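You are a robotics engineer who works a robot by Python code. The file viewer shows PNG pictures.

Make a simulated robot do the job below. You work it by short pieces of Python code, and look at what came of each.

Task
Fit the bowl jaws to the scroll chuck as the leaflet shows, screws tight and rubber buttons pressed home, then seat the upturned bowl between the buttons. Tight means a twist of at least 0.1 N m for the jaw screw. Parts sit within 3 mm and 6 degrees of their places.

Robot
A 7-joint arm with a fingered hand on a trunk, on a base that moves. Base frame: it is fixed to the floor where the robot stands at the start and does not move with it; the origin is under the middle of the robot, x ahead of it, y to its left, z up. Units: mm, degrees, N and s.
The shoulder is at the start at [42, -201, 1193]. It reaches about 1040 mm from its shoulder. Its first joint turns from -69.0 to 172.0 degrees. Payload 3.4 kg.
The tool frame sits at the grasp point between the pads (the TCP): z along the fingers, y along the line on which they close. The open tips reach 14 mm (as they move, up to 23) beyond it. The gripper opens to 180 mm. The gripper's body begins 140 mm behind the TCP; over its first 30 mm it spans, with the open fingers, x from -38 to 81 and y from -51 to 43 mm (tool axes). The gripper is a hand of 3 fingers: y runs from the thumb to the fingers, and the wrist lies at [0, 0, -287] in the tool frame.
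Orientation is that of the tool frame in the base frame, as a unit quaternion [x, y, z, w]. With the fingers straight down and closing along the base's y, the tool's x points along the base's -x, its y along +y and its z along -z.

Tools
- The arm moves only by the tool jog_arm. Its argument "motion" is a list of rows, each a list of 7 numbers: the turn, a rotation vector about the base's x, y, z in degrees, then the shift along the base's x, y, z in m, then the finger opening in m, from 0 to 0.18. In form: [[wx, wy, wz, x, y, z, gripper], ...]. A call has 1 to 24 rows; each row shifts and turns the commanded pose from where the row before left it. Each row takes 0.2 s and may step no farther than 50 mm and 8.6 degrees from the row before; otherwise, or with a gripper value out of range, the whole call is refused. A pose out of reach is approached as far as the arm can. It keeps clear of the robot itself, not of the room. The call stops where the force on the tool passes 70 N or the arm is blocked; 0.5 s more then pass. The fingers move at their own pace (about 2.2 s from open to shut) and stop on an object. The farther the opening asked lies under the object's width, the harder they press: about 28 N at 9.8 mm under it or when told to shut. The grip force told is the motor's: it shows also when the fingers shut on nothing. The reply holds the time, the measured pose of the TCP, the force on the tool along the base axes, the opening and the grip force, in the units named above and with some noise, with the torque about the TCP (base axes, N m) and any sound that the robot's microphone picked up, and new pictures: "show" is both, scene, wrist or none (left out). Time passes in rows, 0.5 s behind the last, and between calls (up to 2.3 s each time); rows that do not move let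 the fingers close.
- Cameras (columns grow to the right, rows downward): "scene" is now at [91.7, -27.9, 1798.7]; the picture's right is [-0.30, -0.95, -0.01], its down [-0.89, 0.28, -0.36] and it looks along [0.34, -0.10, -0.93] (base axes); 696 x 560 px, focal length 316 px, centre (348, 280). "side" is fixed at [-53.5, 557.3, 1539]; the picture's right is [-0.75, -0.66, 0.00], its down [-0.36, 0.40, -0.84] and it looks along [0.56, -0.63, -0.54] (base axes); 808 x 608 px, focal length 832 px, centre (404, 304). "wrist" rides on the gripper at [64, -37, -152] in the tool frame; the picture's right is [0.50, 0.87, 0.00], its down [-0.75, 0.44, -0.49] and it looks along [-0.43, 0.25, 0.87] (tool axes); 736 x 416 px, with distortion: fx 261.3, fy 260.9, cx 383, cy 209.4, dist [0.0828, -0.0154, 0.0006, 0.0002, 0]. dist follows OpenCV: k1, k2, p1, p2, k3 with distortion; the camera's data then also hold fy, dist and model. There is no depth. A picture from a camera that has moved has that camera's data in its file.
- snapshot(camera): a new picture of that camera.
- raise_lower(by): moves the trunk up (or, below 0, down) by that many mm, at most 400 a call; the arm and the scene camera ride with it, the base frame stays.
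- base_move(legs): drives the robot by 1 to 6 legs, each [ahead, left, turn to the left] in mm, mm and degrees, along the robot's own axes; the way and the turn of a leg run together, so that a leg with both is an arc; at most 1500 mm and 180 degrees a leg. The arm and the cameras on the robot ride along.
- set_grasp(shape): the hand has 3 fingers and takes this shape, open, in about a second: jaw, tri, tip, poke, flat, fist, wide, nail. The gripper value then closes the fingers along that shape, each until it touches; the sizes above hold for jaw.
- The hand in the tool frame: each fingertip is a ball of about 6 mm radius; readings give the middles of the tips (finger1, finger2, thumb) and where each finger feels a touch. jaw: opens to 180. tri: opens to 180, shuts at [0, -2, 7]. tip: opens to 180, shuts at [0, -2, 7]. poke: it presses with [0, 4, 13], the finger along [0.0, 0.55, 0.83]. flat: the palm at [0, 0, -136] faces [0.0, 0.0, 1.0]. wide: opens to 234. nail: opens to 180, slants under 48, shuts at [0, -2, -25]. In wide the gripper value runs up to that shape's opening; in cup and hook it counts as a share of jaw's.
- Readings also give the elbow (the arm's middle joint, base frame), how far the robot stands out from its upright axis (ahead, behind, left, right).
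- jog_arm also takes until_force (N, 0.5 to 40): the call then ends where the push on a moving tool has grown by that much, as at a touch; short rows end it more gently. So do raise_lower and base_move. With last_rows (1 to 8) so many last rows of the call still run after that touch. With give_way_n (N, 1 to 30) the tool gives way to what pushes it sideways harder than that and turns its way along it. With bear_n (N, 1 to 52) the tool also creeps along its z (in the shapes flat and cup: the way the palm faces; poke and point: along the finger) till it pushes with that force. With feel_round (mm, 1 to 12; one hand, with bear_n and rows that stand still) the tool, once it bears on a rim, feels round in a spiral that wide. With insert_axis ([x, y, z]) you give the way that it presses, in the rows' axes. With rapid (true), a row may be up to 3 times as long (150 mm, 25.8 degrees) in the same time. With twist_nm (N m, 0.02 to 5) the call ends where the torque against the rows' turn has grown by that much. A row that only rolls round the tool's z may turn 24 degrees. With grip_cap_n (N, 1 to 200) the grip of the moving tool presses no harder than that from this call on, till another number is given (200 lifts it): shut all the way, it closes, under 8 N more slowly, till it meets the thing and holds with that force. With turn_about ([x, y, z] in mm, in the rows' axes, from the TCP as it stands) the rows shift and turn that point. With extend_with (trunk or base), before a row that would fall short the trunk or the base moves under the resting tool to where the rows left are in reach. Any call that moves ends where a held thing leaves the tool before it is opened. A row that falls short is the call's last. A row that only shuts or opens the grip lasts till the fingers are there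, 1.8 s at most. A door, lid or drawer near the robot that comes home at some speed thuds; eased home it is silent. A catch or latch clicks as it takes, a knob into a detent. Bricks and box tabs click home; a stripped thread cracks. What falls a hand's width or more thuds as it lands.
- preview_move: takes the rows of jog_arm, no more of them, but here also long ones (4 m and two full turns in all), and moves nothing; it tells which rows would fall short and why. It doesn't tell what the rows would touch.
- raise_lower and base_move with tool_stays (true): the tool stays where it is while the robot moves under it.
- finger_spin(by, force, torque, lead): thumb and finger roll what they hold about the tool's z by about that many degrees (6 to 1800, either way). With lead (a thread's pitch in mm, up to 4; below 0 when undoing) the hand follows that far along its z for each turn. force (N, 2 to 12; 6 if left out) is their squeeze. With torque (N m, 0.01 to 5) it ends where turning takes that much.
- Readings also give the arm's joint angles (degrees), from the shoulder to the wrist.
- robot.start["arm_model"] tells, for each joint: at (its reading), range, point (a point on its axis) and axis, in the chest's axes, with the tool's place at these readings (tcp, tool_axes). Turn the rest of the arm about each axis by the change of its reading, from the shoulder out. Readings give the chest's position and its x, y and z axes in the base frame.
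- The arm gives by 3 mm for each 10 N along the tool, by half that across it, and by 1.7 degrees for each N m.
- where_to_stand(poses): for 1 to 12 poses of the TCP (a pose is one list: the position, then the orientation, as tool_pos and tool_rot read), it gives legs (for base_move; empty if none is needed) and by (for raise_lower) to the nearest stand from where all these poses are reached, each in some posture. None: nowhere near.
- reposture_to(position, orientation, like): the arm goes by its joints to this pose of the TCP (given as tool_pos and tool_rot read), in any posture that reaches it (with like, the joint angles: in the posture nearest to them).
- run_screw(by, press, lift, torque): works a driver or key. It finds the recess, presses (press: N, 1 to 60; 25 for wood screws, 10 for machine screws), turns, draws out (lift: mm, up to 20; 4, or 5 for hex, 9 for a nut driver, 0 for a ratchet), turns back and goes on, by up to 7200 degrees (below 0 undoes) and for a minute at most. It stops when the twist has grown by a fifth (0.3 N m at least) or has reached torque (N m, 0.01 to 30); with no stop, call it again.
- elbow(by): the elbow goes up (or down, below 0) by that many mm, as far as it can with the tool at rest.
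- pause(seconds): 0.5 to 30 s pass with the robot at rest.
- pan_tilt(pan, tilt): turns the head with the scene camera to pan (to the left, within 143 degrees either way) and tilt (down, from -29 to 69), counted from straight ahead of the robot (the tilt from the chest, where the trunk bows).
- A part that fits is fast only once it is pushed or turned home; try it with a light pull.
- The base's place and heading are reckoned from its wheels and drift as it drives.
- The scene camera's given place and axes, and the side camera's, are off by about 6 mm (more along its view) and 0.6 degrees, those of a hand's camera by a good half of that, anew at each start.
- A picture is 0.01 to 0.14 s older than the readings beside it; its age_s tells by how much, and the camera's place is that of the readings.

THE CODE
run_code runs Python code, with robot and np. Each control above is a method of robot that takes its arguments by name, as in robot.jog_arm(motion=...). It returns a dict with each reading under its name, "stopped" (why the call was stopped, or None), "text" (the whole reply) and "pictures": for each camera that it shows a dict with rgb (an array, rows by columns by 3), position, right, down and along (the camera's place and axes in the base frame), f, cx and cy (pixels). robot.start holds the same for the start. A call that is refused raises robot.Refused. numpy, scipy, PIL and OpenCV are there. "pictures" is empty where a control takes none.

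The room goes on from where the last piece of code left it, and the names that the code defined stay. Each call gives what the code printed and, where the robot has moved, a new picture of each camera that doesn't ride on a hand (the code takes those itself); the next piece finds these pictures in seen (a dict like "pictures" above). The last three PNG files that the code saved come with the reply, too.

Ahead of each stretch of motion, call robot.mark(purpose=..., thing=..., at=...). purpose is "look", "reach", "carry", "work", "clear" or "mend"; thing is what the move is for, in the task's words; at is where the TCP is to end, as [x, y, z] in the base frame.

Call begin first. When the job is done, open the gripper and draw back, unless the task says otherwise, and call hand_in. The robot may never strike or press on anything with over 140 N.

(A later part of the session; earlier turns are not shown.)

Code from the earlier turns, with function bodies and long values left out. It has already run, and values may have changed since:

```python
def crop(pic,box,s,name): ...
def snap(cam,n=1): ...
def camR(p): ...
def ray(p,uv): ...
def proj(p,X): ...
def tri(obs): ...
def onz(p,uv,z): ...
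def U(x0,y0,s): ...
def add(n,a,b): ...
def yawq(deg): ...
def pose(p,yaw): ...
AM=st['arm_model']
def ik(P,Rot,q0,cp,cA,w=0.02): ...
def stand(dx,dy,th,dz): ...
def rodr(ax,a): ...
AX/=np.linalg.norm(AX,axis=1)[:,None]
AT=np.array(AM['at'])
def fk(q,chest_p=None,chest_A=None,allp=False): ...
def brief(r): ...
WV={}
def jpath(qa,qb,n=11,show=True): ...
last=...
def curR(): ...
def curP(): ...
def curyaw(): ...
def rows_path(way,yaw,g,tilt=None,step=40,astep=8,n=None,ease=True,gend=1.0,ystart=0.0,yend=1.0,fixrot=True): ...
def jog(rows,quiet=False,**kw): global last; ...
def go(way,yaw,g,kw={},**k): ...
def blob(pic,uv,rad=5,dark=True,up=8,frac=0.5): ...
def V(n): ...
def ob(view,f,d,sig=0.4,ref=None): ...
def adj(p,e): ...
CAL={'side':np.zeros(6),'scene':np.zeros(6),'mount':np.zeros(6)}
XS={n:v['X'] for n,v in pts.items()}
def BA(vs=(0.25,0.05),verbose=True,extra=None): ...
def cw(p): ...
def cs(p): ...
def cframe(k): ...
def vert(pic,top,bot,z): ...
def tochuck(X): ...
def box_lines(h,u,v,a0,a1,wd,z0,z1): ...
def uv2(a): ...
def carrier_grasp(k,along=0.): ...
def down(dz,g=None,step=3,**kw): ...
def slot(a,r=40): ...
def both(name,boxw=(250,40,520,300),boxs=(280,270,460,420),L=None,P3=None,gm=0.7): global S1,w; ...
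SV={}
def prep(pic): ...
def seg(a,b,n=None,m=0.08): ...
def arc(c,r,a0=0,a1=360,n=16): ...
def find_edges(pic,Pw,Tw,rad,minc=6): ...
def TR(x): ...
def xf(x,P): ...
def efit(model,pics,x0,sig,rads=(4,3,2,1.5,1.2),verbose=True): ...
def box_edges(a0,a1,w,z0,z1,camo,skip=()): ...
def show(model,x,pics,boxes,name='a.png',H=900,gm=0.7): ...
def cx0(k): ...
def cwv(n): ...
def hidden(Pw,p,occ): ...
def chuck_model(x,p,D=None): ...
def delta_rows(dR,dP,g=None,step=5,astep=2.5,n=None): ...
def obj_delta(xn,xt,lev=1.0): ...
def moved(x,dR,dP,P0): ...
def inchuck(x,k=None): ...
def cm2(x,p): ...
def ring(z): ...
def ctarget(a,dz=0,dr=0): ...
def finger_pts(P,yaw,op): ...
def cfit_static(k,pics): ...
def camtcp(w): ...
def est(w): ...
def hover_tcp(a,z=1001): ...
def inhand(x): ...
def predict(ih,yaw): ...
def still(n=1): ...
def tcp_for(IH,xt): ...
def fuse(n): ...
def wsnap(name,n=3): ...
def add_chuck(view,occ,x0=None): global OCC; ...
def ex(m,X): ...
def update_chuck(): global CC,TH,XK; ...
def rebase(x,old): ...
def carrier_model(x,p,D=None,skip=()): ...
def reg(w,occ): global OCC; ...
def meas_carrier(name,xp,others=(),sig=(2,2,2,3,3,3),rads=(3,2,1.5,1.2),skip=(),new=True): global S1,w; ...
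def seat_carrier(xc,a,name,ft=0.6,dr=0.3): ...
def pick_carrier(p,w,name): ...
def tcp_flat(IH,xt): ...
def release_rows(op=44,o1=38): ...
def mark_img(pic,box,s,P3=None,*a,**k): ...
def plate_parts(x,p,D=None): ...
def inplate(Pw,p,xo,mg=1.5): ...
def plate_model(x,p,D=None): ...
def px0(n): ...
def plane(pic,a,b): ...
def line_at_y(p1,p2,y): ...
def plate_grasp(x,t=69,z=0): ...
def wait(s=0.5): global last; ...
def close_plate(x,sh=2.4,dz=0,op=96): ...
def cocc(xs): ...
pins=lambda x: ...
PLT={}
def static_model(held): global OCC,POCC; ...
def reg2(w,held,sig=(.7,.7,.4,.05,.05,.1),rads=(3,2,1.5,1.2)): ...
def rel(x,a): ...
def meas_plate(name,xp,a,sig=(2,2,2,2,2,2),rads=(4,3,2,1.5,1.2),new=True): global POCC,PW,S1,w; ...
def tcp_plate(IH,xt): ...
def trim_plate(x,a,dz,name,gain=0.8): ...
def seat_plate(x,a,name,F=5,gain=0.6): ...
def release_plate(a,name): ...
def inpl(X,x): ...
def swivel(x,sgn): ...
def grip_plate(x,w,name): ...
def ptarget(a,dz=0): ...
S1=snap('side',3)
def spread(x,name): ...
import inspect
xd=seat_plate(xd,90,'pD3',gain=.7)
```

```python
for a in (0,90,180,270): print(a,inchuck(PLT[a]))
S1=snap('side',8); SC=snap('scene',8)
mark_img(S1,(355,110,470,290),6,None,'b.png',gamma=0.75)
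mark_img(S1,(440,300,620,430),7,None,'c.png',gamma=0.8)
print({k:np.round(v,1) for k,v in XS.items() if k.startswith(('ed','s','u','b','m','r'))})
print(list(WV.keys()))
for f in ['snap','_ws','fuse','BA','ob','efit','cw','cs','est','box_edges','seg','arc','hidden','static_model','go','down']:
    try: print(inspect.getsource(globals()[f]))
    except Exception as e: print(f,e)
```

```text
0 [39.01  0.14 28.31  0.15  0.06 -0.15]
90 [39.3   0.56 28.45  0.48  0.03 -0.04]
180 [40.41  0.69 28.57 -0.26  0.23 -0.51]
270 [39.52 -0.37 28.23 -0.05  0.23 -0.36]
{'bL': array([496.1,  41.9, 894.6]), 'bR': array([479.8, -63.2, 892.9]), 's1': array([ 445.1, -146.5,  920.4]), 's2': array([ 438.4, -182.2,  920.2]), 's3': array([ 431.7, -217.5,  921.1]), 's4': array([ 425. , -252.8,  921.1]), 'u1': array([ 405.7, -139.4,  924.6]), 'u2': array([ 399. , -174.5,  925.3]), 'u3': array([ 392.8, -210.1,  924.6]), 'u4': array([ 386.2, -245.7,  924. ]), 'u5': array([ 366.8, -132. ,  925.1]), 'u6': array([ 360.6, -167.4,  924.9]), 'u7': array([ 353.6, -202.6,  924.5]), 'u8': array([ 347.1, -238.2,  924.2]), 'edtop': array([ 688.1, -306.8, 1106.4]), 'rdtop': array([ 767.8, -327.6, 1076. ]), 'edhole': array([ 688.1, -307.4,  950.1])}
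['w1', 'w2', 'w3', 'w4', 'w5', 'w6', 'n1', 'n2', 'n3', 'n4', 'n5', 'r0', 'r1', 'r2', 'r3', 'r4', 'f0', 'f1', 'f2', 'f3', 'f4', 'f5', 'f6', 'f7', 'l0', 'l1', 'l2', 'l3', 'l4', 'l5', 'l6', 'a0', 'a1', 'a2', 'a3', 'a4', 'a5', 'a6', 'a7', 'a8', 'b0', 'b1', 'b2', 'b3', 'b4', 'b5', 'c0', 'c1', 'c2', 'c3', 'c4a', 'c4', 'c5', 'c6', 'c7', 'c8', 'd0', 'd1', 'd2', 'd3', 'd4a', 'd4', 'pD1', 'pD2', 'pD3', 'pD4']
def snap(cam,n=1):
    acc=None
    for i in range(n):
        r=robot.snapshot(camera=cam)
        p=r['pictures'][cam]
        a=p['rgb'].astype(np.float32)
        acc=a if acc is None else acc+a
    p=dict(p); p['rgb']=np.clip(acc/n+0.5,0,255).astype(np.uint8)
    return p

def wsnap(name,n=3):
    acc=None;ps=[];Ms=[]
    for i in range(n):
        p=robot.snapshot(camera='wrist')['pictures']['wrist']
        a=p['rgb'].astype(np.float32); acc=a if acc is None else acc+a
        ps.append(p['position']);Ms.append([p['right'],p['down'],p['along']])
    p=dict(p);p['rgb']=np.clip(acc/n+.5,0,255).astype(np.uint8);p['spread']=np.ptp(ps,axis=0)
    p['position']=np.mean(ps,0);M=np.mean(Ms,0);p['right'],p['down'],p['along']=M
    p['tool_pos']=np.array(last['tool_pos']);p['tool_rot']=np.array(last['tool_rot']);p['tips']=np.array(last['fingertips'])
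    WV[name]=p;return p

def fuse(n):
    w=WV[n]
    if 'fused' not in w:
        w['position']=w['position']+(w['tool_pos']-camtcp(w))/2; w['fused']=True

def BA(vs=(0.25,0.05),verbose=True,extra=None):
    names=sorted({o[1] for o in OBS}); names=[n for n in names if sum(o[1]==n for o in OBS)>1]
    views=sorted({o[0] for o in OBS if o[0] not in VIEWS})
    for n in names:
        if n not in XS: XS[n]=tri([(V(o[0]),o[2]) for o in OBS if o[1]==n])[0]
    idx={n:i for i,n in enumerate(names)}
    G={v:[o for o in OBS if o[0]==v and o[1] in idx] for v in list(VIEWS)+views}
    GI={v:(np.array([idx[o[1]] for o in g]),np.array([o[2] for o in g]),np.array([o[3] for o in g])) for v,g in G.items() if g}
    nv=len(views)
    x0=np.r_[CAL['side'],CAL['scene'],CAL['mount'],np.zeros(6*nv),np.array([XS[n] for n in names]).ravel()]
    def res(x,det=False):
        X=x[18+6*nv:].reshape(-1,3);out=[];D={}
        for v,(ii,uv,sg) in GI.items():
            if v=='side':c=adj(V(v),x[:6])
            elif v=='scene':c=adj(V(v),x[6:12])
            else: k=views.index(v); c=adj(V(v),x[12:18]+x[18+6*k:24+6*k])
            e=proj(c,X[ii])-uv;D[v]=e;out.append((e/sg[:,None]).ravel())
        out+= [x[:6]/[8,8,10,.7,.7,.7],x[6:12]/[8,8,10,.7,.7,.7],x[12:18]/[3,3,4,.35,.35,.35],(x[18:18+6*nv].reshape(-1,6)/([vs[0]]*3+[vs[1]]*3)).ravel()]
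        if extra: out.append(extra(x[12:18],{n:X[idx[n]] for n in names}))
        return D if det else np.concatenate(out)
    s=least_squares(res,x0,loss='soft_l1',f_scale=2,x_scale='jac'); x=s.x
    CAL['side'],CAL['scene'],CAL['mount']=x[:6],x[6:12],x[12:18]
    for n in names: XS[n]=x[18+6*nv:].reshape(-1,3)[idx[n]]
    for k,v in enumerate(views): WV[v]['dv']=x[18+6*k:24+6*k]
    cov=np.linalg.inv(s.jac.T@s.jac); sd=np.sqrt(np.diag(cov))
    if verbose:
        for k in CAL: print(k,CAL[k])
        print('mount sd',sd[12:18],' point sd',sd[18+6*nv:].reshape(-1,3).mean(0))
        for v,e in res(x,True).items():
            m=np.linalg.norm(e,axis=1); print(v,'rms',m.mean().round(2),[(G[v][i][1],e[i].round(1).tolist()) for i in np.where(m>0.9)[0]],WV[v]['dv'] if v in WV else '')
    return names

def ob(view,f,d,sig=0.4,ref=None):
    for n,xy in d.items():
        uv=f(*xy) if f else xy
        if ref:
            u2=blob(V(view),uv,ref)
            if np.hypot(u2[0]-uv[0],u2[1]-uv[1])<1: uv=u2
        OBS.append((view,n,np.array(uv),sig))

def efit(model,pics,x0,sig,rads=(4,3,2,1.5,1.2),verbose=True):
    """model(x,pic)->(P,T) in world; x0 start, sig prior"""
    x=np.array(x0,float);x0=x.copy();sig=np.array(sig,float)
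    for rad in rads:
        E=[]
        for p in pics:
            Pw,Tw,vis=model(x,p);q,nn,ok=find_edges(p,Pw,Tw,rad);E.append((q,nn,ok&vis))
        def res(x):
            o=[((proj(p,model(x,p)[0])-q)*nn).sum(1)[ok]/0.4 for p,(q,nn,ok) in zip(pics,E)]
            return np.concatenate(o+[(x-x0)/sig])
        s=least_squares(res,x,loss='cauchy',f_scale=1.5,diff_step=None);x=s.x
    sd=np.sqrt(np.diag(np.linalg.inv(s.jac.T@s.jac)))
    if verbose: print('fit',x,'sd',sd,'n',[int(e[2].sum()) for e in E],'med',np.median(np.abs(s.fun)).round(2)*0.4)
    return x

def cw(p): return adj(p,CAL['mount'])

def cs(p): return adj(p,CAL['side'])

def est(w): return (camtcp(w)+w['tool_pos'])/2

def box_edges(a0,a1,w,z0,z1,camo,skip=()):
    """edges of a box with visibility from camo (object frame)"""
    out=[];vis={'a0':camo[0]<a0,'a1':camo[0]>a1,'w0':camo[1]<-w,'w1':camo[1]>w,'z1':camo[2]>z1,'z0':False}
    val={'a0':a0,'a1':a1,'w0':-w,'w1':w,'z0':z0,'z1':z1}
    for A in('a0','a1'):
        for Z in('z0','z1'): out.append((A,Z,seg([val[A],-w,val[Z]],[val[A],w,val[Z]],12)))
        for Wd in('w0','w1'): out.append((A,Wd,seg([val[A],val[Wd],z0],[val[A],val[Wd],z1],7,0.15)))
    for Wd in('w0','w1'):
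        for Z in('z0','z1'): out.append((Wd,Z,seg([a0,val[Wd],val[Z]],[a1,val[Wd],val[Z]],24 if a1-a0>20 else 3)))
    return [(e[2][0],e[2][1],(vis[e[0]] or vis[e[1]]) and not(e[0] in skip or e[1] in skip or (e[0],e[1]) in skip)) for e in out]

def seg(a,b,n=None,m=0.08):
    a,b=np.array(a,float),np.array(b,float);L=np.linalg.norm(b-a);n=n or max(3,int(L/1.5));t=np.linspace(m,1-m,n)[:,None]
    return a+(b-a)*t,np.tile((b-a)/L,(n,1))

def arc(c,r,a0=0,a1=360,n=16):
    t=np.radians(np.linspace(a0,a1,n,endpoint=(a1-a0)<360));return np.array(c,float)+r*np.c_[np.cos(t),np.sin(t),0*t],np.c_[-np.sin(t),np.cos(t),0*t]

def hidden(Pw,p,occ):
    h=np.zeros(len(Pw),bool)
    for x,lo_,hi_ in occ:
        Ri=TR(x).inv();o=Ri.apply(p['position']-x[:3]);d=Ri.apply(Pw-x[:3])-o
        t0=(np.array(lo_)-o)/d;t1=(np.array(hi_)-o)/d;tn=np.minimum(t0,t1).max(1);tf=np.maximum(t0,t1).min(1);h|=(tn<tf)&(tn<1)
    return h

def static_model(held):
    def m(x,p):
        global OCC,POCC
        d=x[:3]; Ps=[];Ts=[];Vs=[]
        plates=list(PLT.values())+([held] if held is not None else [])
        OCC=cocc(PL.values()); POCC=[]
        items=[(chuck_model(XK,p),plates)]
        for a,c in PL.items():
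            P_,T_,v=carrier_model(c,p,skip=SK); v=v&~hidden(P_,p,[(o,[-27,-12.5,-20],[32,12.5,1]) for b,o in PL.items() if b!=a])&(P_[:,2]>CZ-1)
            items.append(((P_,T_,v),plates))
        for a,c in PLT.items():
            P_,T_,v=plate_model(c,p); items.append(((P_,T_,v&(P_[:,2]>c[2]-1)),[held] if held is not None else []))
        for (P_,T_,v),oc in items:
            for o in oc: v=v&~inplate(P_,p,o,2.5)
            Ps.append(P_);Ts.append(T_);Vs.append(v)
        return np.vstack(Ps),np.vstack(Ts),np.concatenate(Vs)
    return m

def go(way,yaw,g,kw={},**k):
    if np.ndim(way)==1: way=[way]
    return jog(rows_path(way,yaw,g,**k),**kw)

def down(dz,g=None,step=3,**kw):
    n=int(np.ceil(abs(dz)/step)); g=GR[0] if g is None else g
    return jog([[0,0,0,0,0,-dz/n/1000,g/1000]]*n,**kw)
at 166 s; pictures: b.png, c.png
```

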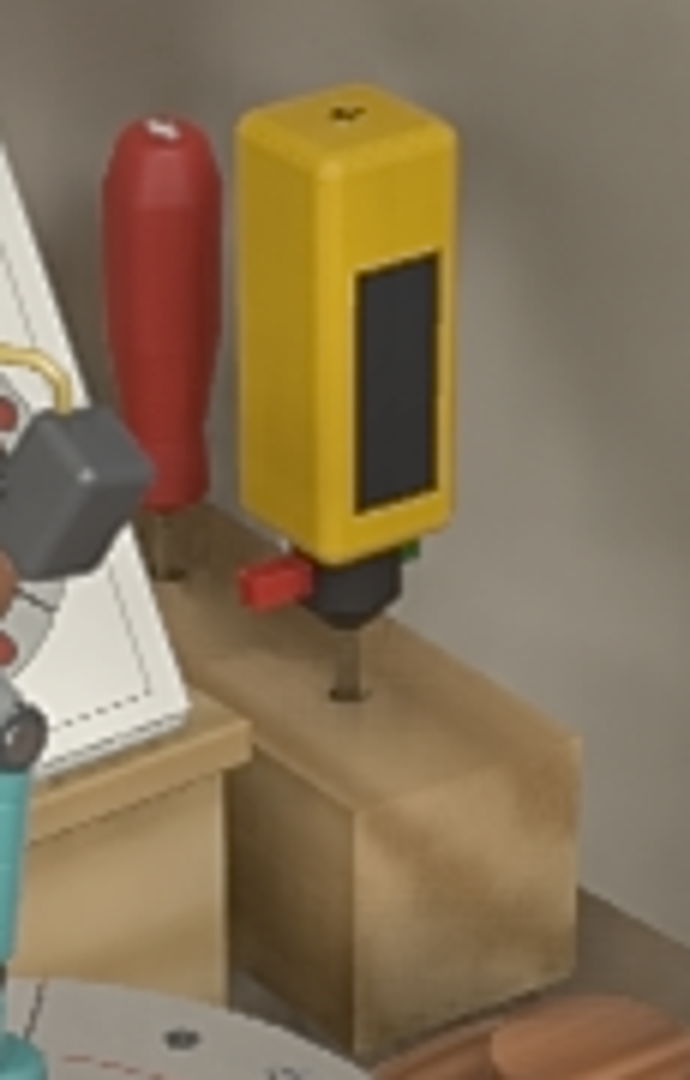

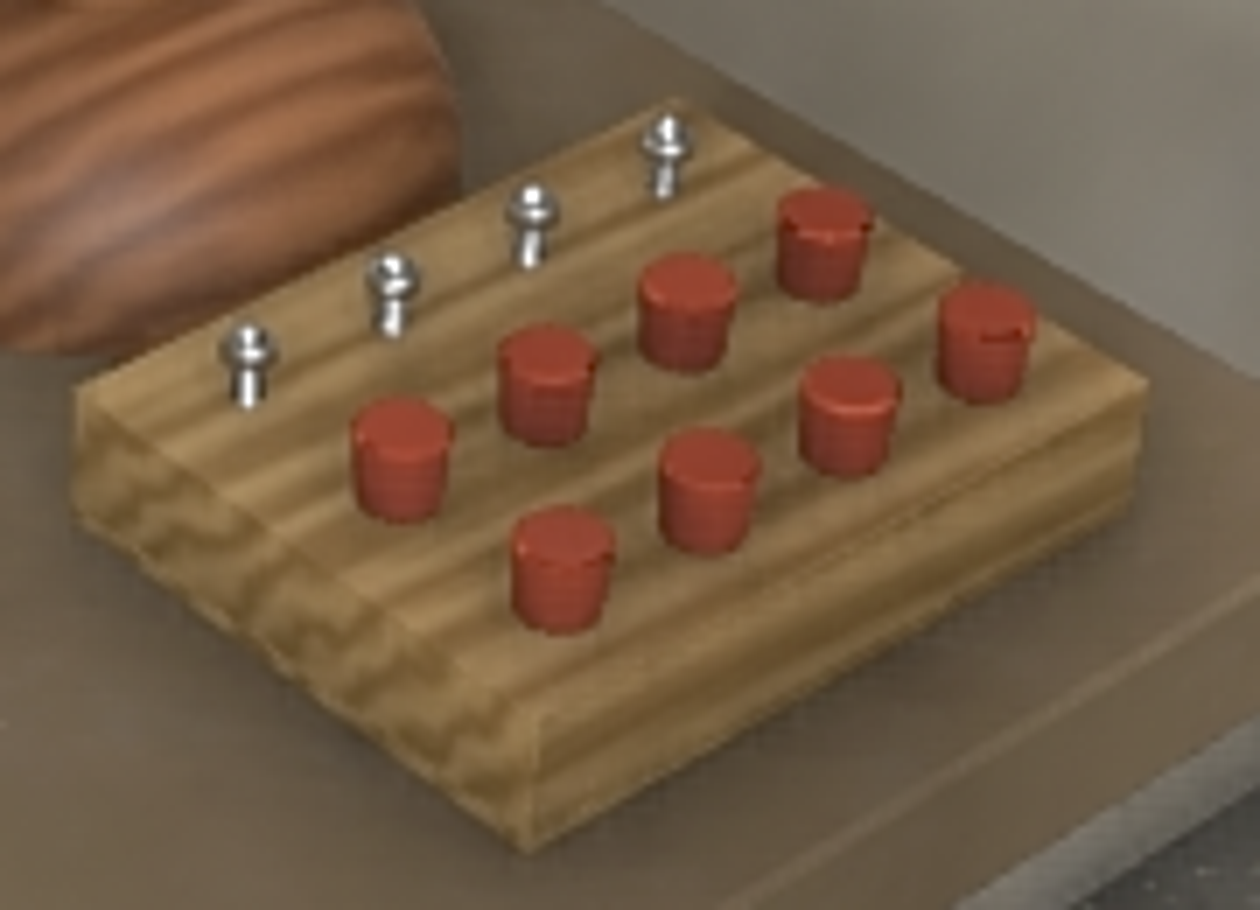

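```python
print(last['elbow'], last['joint_angles'] if 'joint_angles' in last else [k for k in last])
# which wrist views show the driver?
for n,w_ in WV.items():
    p=cw(w_); c=(XS['edtop']-p['position'])@camR(p).T
    if c[2]>0.4*np.linalg.norm(c):
        uv=proj(p,np.array([XS['edtop'],XS['edhole']]))
        if (uv>0).all() and (uv[:,0]<736).all() and (uv[:,1]<416).all(): print(n,uv.round().tolist(),np.linalg.norm(c).round())
```

```text
[426.9, -281.1, 1357.8] ['stopped', 'text', 'clock', 'tool_pos', 'tool_rot', 'contact_force', 'wrist_torque', 'opening', 'finger_force', 'shape', 'fingertips', 'joint angles', 'elbow', "joints allow a turn about the tool's z of", 'trunk travel left (down, up)', 'robot x, y, heading', 'stands out', 'chest position', 'chest axes', 'head pan, tilt', 'pictures']
w1 [[334.0, 287.0], [343.0, 241.0]] 580.0
at 166 s; pictures: none, as the robot has not moved
```

```python
def fk2(q,cp=None,cA=None):
    cp=np.array(last['chest position'] if cp is None else cp); A=np.array(last['chest axes'] if cA is None else cA).T
    Rr=np.eye(3);t=np.zeros(3);ps=[]
    for i in range(7):
        p=PTS[i]; ps.append(cp+A@(Rr@p+t)); Ri=rodr(AX[i],np.radians(q[i]-AT[i])); t=t+Rr@(p-Ri@p);Rr=Rr@Ri
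    return cp+A@(Rr@np.array(AM['tcp'])+t),A@Rr@np.array(AM['tool_axes']).T,ps
print({k:(type(v)) for k,v in AM.items()})
PTS=np.array([j['point'] for j in AM['joints']]) if 'joints' in AM else np.array(AM['point'])
print(fk2(last['joint angles'])[0],curP())
# driver model: x=(x,y,ztop,roll,pitch,yaw), dims DD
DD=dict(hx=17.,hy=17.,rc=4.,L=108.,bit=3.0,nose=10.5,Ln=118.,Lc=134.,Lt=185.)
def drv_model(x,p,D=None,bit_from=None,bit_to=None):
    D=D or DD; Rr=TR(x); c=Rr.inv().apply(np.array(p['position'])-x[:3]); hx,hy,rc,L=D['hx'],D['hy'],D['rc'],D['L']
    Ps=[];Ts=[]
    def add(s): Ps.append(s[0]);Ts.append(s[1])
    # silhouettes of the rounded long edges
    cs_=[np.array([sx*(hx-rc),sy*(hy-rc)]) for sx in(1,-1) for sy in(1,-1)]
    for sg in(1,-1):
        best=None
        for k in cs_:
            d=k-c[:2];dn=np.linalg.norm(d);a0=np.arctan2(-c[1],-c[0]);an=(np.arctan2(d[1],d[0])-a0+np.pi)%(2*np.pi)-np.pi+sg*np.arcsin(min(1,rc/dn))
            if best is None or sg*an>sg*best[0]: best=(an,k+rc*np.array([np.cos(an+a0+sg*np.pi/2),np.sin(an+a0+sg*np.pi/2)]))
        add(seg([*best[1],-rc],[*best[1],-L+rc],24,0.02))
    # top (far) and bottom (near) rounded edges
    for ax,h,o in((0,hx,hy),(1,hy,hx)):
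        for sg in(1,-1):
            far=sg*c[ax]<h; zc=-rc if far else -L+rc
            k=np.array([sg*(h-rc),zc]); d=k-np.array([c[ax],c[2]]); dn=np.linalg.norm(d); u=d/dn; nrm=np.array([-u[1],u[0]])
            if nrm[0]*sg<0: nrm=-nrm
            q=k+rc*(nrm*np.sqrt(1-(rc/dn)**2)-u*rc/dn)
            A=np.zeros(3);B=np.zeros(3);A[ax]=B[ax]=q[0];A[2]=B[2]=q[1];A[1-ax]=-(o-rc);B[1-ax]=o-rc
            add(seg(A,B,10,0.05))
    if bit_from:
        u=c[:2]/np.linalg.norm(c[:2]);n_=np.array([-u[1],u[0]])
        for sg in(1,-1): add(seg([*(sg*n_*D['bit']),-bit_from],[*(sg*n_*D['bit']),-bit_to],14,0.02))
    P_=Rr.apply(np.vstack(Ps))+x[:3]; return P_,Rr.apply(np.vstack(Ts)),np.ones(len(P_),bool)
ps=cs(S1); pc=adj(SC,CAL['scene']); pw1=cw(WV['w1'])
def mfit(y,p):
    D=dict(DD,hx=y[6],hy=y[7],L=y[8],rc=y[9]); return drv_model(y[:6],p,D)
y0=np.r_[XS['edtop'],0,0,-10,17,17,108,4]
y=efit(mfit,[ps,pw1],y0,[1.5,1.5,1.5,.3,.3,5,3,3,8,1],rads=(4,3,2,1.5,1.2))
show(mfit,y,[ps,pw1,pc],[15,15,15],'a.png',H=900)
```

```text
{'at': <class 'list'>, 'range': <class 'list'>, 'point': <class 'list'>, 'axis': <class 'list'>, 'slides': <class 'list'>, 'tcp': <class 'list'>, 'tool_axes': <class 'list'>}
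[ 545.63   53.26 1023.21] [ 547.8   47.5 1023.2]
fit [ 689.81 -307.67 1104.75   -0.36    0.27  -15.91   20.56   20.03  105.81    3.64] sd [0.27 0.26 0.35 0.19 0.27 0.77 0.36 0.34 0.64 1.05] n [88, 86] med 0.21600000000000003
at 166 s; pictures: a.png
```

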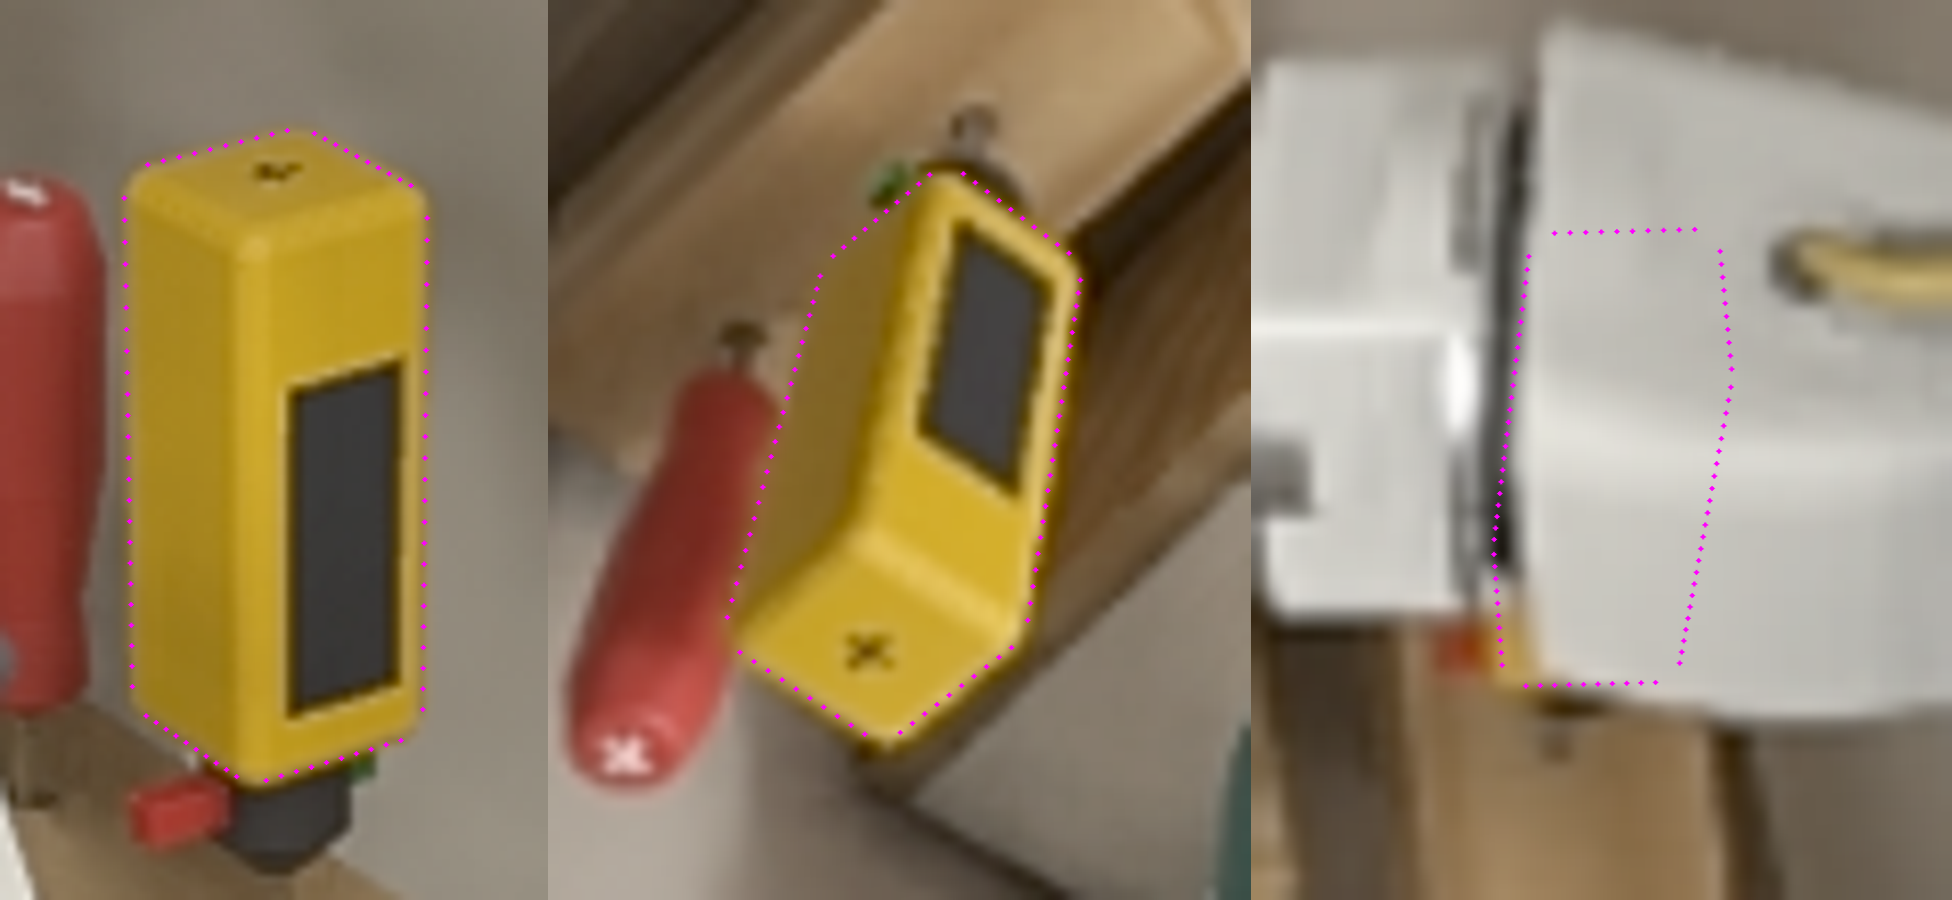

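```python
XD=y[:6].copy(); DD.update(hx=20.2,hy=20.2,L=105.5,rc=4.)
mark_img(SC,(380,190,620,300),6,None,'a.png',gamma=0.7)
for uv in [(430,256),(500,250),(570,243)]: print(onz(pc,uv,0))
tgt=np.r_[XD[:2]+4*uv2(75)[:2],1135]
way=[[550,20,1062],[590,-150,1132],[660,-285,1145],tgt]
rows=rows_path(way,-15,70,step=36,astep=6,gend=0.7)
print(len(rows),robot.preview_move(motion=rows)['text'])
mark_img(pw1,(230,170,460,340),5,None,'b.png',gamma=0.7);
```

```text
[ 785.8  -793.55    0.  ]
[  684.5  -1262.87     0.  ]
[  588.28 -1743.9      0.  ]
14 every row is in reach
fingertips at the last pose, as now bent (base frame): [[644.0, -257.0, 1127.0], [753.0, -286.0, 1128.0], [673.0, -365.0, 1127.0]]
at 166 s; pictures: scene, side, a.png, b.png
```

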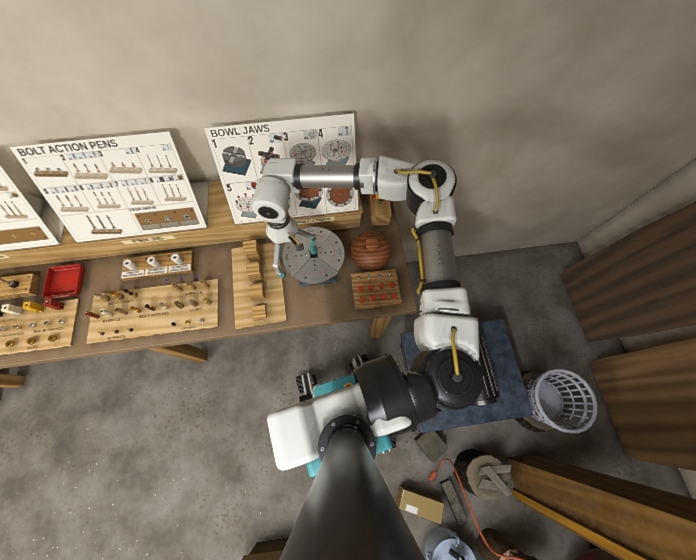

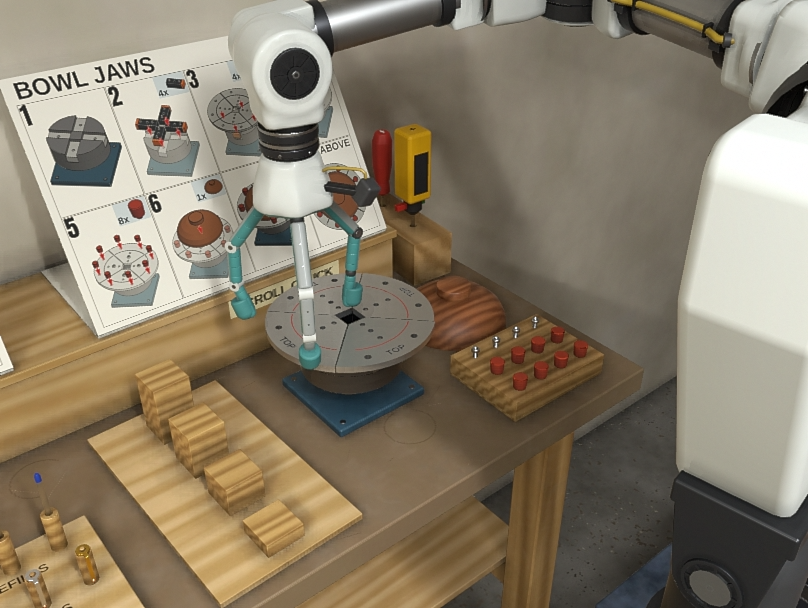

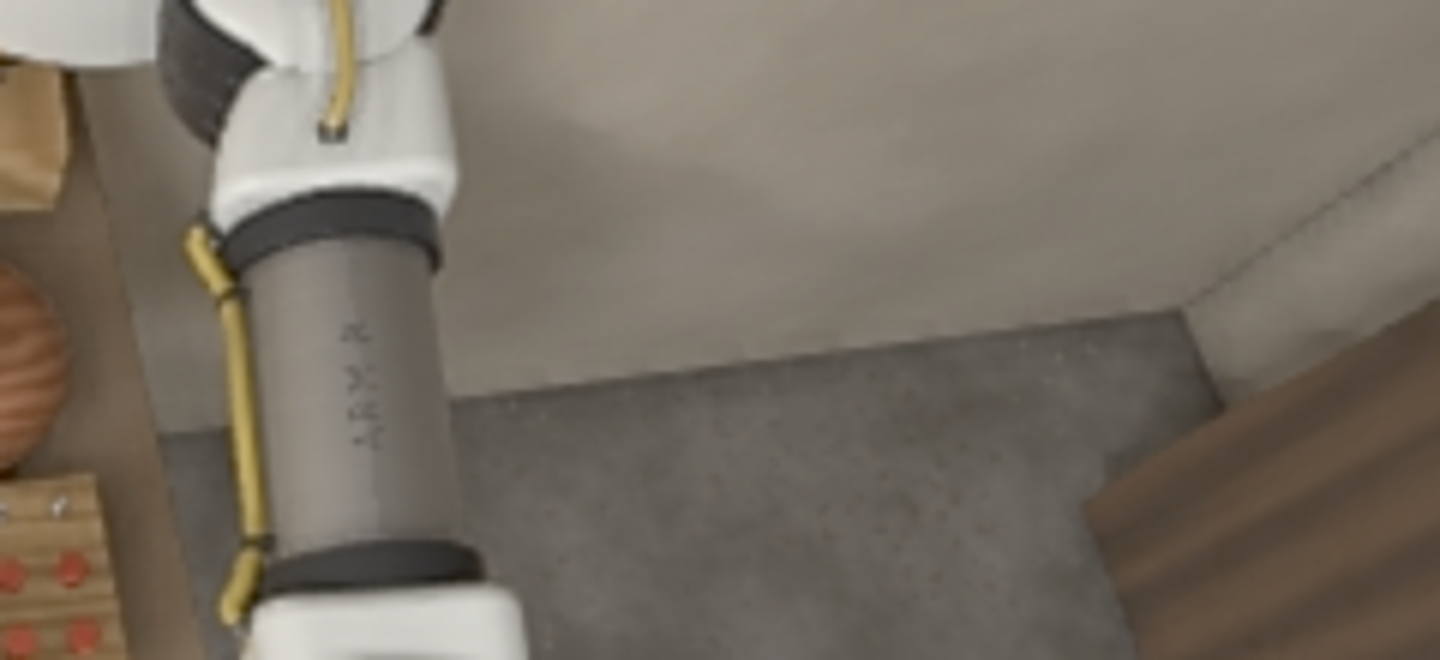

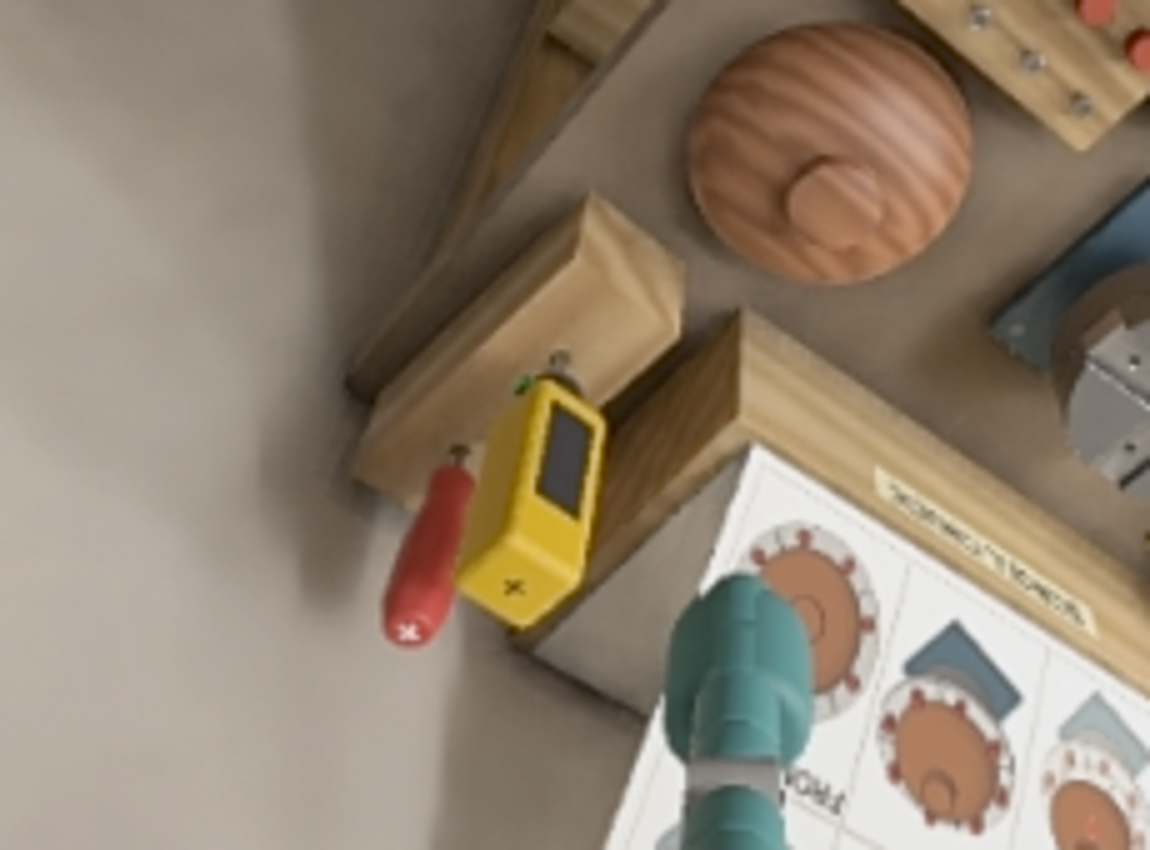

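```python
robot.mark(purpose='reach',thing='electric screwdriver',at=[float(tgt[0]),float(tgt[1]),1022])
jog(rows+[[0,0,0,0,0,0,0.07]])
w=wsnap('e0',4); S1=snap('side',6); SV['e0']=S1; pw=cw(w); ps=cs(S1)
y=efit(mfit,[ps,pw],y,[2,2,1.5,.4,.4,4,1,1,3,1],rads=(6,4,3,2,1.5,1.2))
show(mfit,y,[ps,pw],[25,60],'a.png',H=900); print(est(w),last['elbow'])
```

```text
tool_pos: [690.4, -303.8, 1132.8] | contact_force: [0.2, -0.7, 0.1] | wrist_torque: [-0.04, 0.02, -0.01] | opening: 69.8 | finger_force: 0.0 | fingertips: [[35.9, 20.5, 7.8], [-36.4, 20.7, 7.7], [-0.5, -40.7, 7.0]] | joint angles: [102.9, 45.0, -97.9, 59.2, -83.1, 95.2, 118.6] | rpy [  0.11   0.01 -14.59]
   >> joints allow a turn about the tool's z of: [50.0, -290.0]
fit [ 689.49 -307.8  1104.97   -0.55   -0.25  -14.81   20.3    20.71  106.68    4.24] sd [0.19 0.1  0.3  0.1  0.17 0.43 0.24 0.15 0.5  0.69] n [77, 86] med 0.168
[ 690.81 -304.08 1132.77] [351.4, -416.3, 1388.5]
at 170 s; pictures: scene, side, a.png
```

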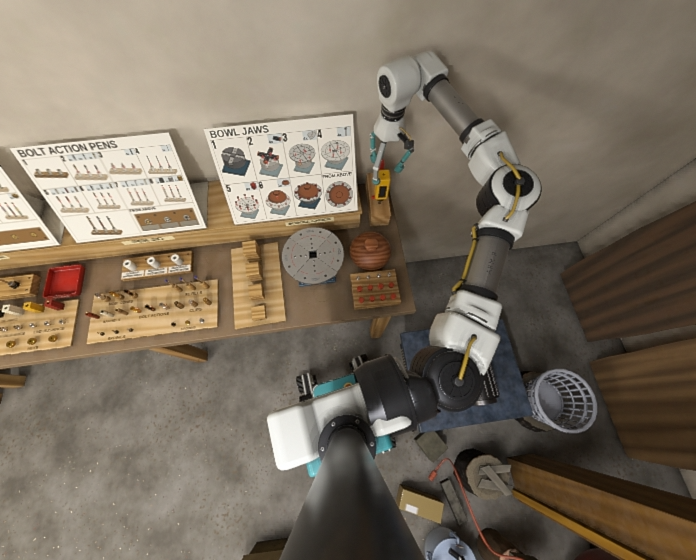

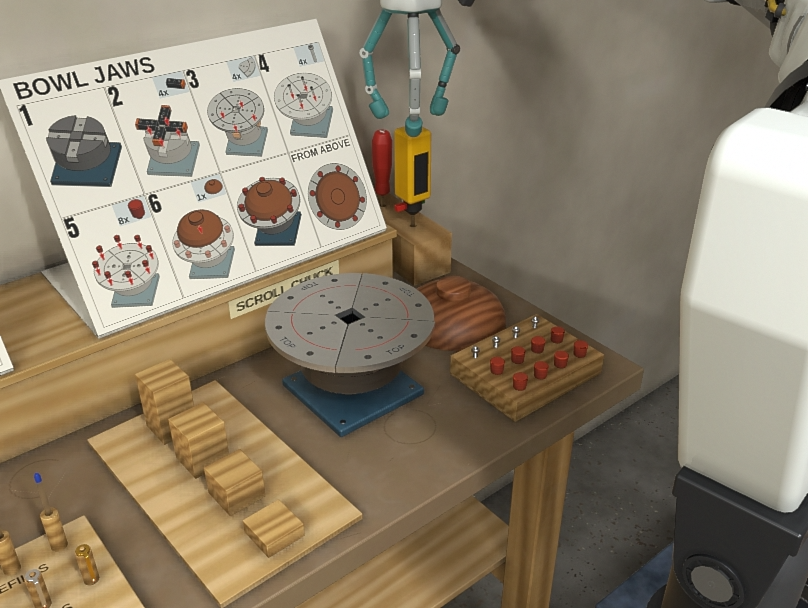

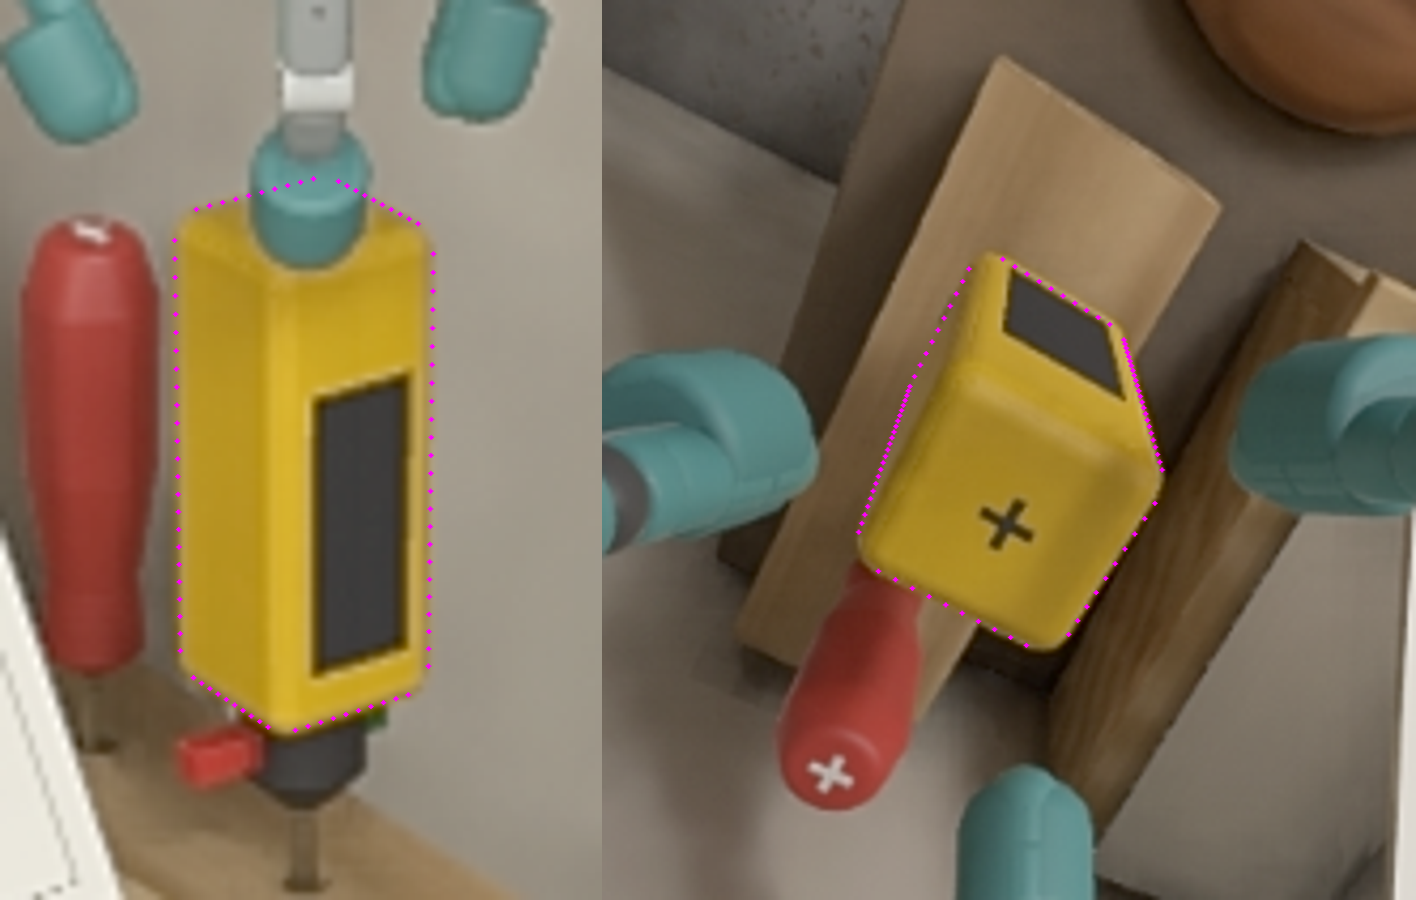

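```python
XD=y[:6].copy(); XD0=XD.copy(); DD.update(hx=20.3,hy=20.5,L=106.2,rc=4.2)
tg=np.r_[XD[:2]+2*uv2(75)[:2],1025]; tg[:2]+=curP()[:2]-est(w)[:2]
rows=rows_path([tg],-14.8,62,step=18)
jog(rows+[[0,0,0,0,0,0,0.052]],quiet=True)
print(last['tool_pos'],last['contact_force'],last['stopped'])
if not last['stopped'] and np.linalg.norm(last['contact_force'])<4:
    jog([[0,0,0,0,0,0,0.0]]+[[0,0,0,0,0,0,0.0]]*2,grip_cap_n=200)
w=wsnap('e1',4); S1=snap('side',6); SV['e1']=S1; pw=cw(w); ps=cs(S1)
XD=efit(drv_model,[ps,pw],XD,[2,2,1,2,2,4],rads=(8,6,4,3,2,1.5,1.2))
show(drv_model,XD,[ps,pw],[35,60],'a.png',H=900); print(est(w),inhand(XD) )
```

```text
[690.2, -304.6, 1027.8] [-0.1, -0.9, 0.9] None
tool_pos: [690.3, -304.7, 1026.9] | contact_force: [-0.9, -1.5, 0.5] | wrist_torque: [0.04, -0.01, -0.02] | opening: 46.7 | finger_force: 27.5 | fingertips: [[24.2, 13.2, 6.1], [-23.7, 14.3, 5.7], [-0.5, -26.0, 5.7]] | joint angles: [94.1, 46.1, -99.4, 61.2, -84.7, 85.3, 119.9] | rpy [  0.11   0.02 -15.17]
   >> mean force: [-0.29, -0.64, 0.03] / touch: [[21.3, 13.2, 5.7], [-20.3, 14.2, 5.8], [0.6, -22.9, 5.5]] / joints allow a turn about the tool's z of: [50.0, -290.0]
fit [ 690.82 -304.32 1105.99   -0.76   -0.69  -15.17] sd [0.13 0.08 0.1  0.1  0.12 0.27] n [61, 74] med 0.332
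[ 690.57 -304.68 1026.95] (array([ -0.38,   0.66, -79.09]), Rotation.from_matrix(array([[-1.  ,  0.  ,  0.01],
                            [ 0.  ,  1.  ,  0.02],
                            [-0.01,  0.02, -1.  ]])))
at 173 s; pictures: scene, side, a.png
```

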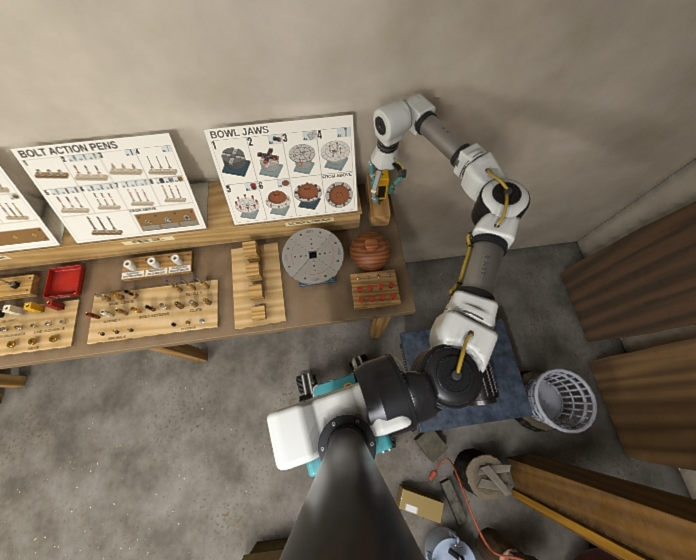

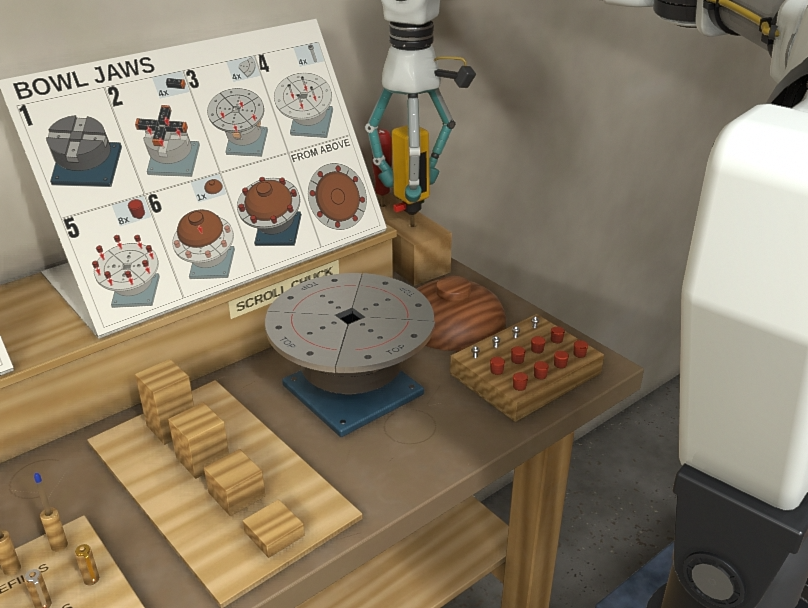

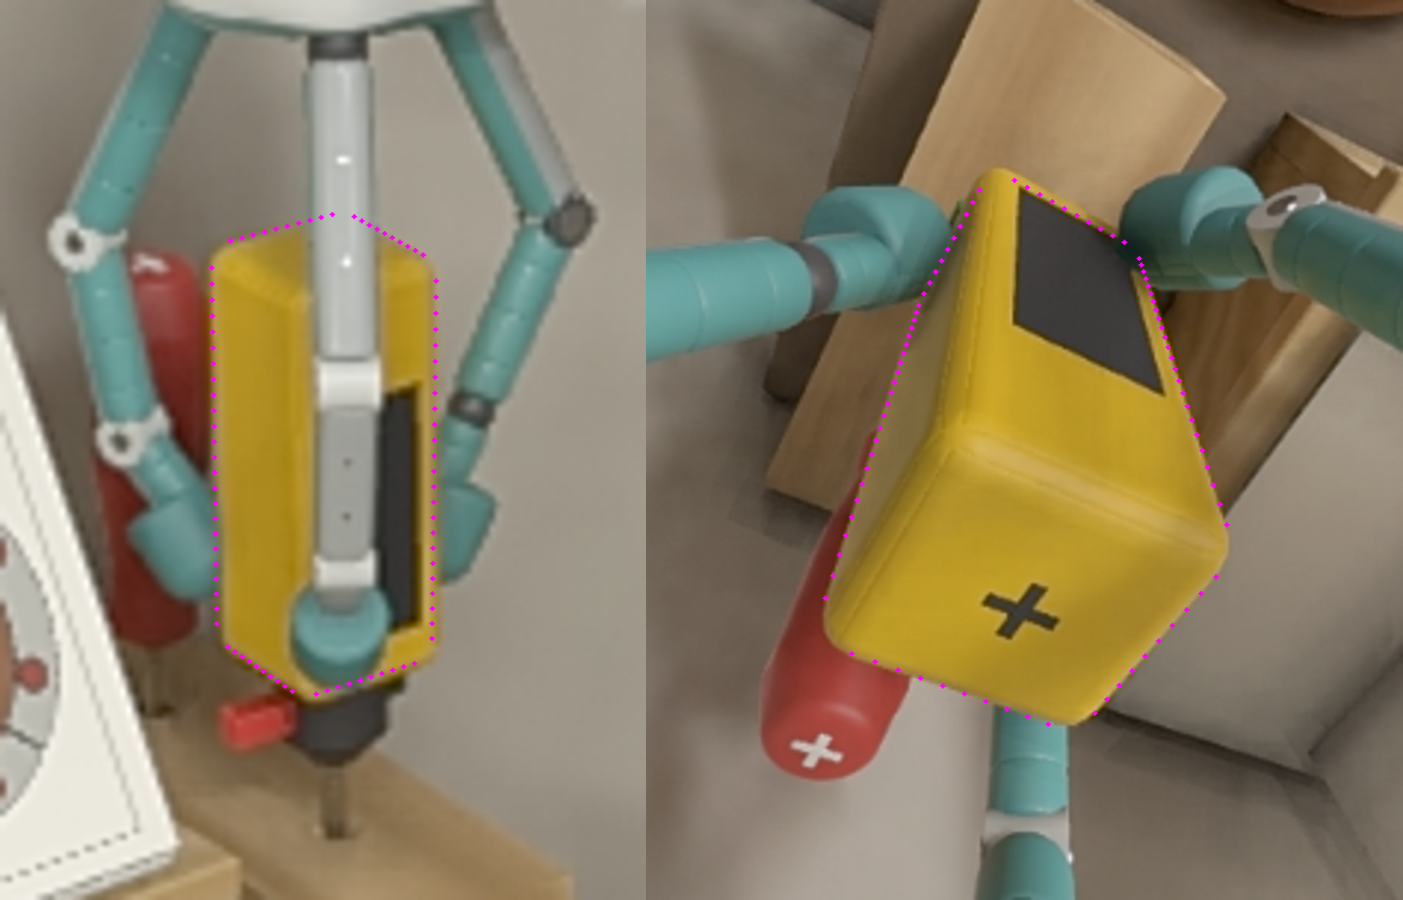

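```python
PGRIP=curP().copy(); YGRIP=curyaw(); EGRIP=est(w).copy()
robot.mark(purpose='carry',thing='electric screwdriver',at=[445.,-146.,1045.])
jog([[0,0,0,0,0,d/1000,0] for d in (3,6,9,12,14,14,12,6)]+[[0]*7])
w=wsnap('e2',4); S1=snap('side',8); SV['e2']=S1; pw=cw(w); ps=cs(S1)
x0=XD.copy(); x0[:3]+=est(w)-EGRIP
XD=efit(drv_model,[ps,pw],x0,[2,2,1,2,2,4],rads=(4,3,2,1.5,1.2))
show(drv_model,XD,[ps,pw],[65,60],'a.png',H=1000); print(est(w),inhand(XD)[0])
```

```text
tool_pos: [689.0, -304.2, 1103.2] | contact_force: [-0.1, -0.3, -4.6] | wrist_torque: [0.01, 0.02, 0.02] | opening: 46.0 | finger_force: 27.1 | fingertips: [[23.4, 14.8, 6.2], [-23.8, 15.6, 5.4], [-0.7, -24.2, 4.7]] | joint angles: [100.0, 45.9, -97.7, 60.8, -84.1, 92.5, 119.7] | rpy [ -0.02   0.11 -15.17]
   >> touch: [[21.8, 14.0, 6.0], [-21.5, 14.6, 5.0], [-0.8, -20.6, 5.2]] / joints allow a turn about the tool's z of: [50.0, -290.0]
fit [ 690.78 -301.56 1181.52   -1.86   -0.85  -14.55] sd [0.14 0.09 0.1  0.11 0.1  0.31] n [54, 68] med 0.328
[ 689.61 -304.22 1103.04] [ -0.87   3.   -78.32]
at 176 s; pictures: scene, side, a.png
```

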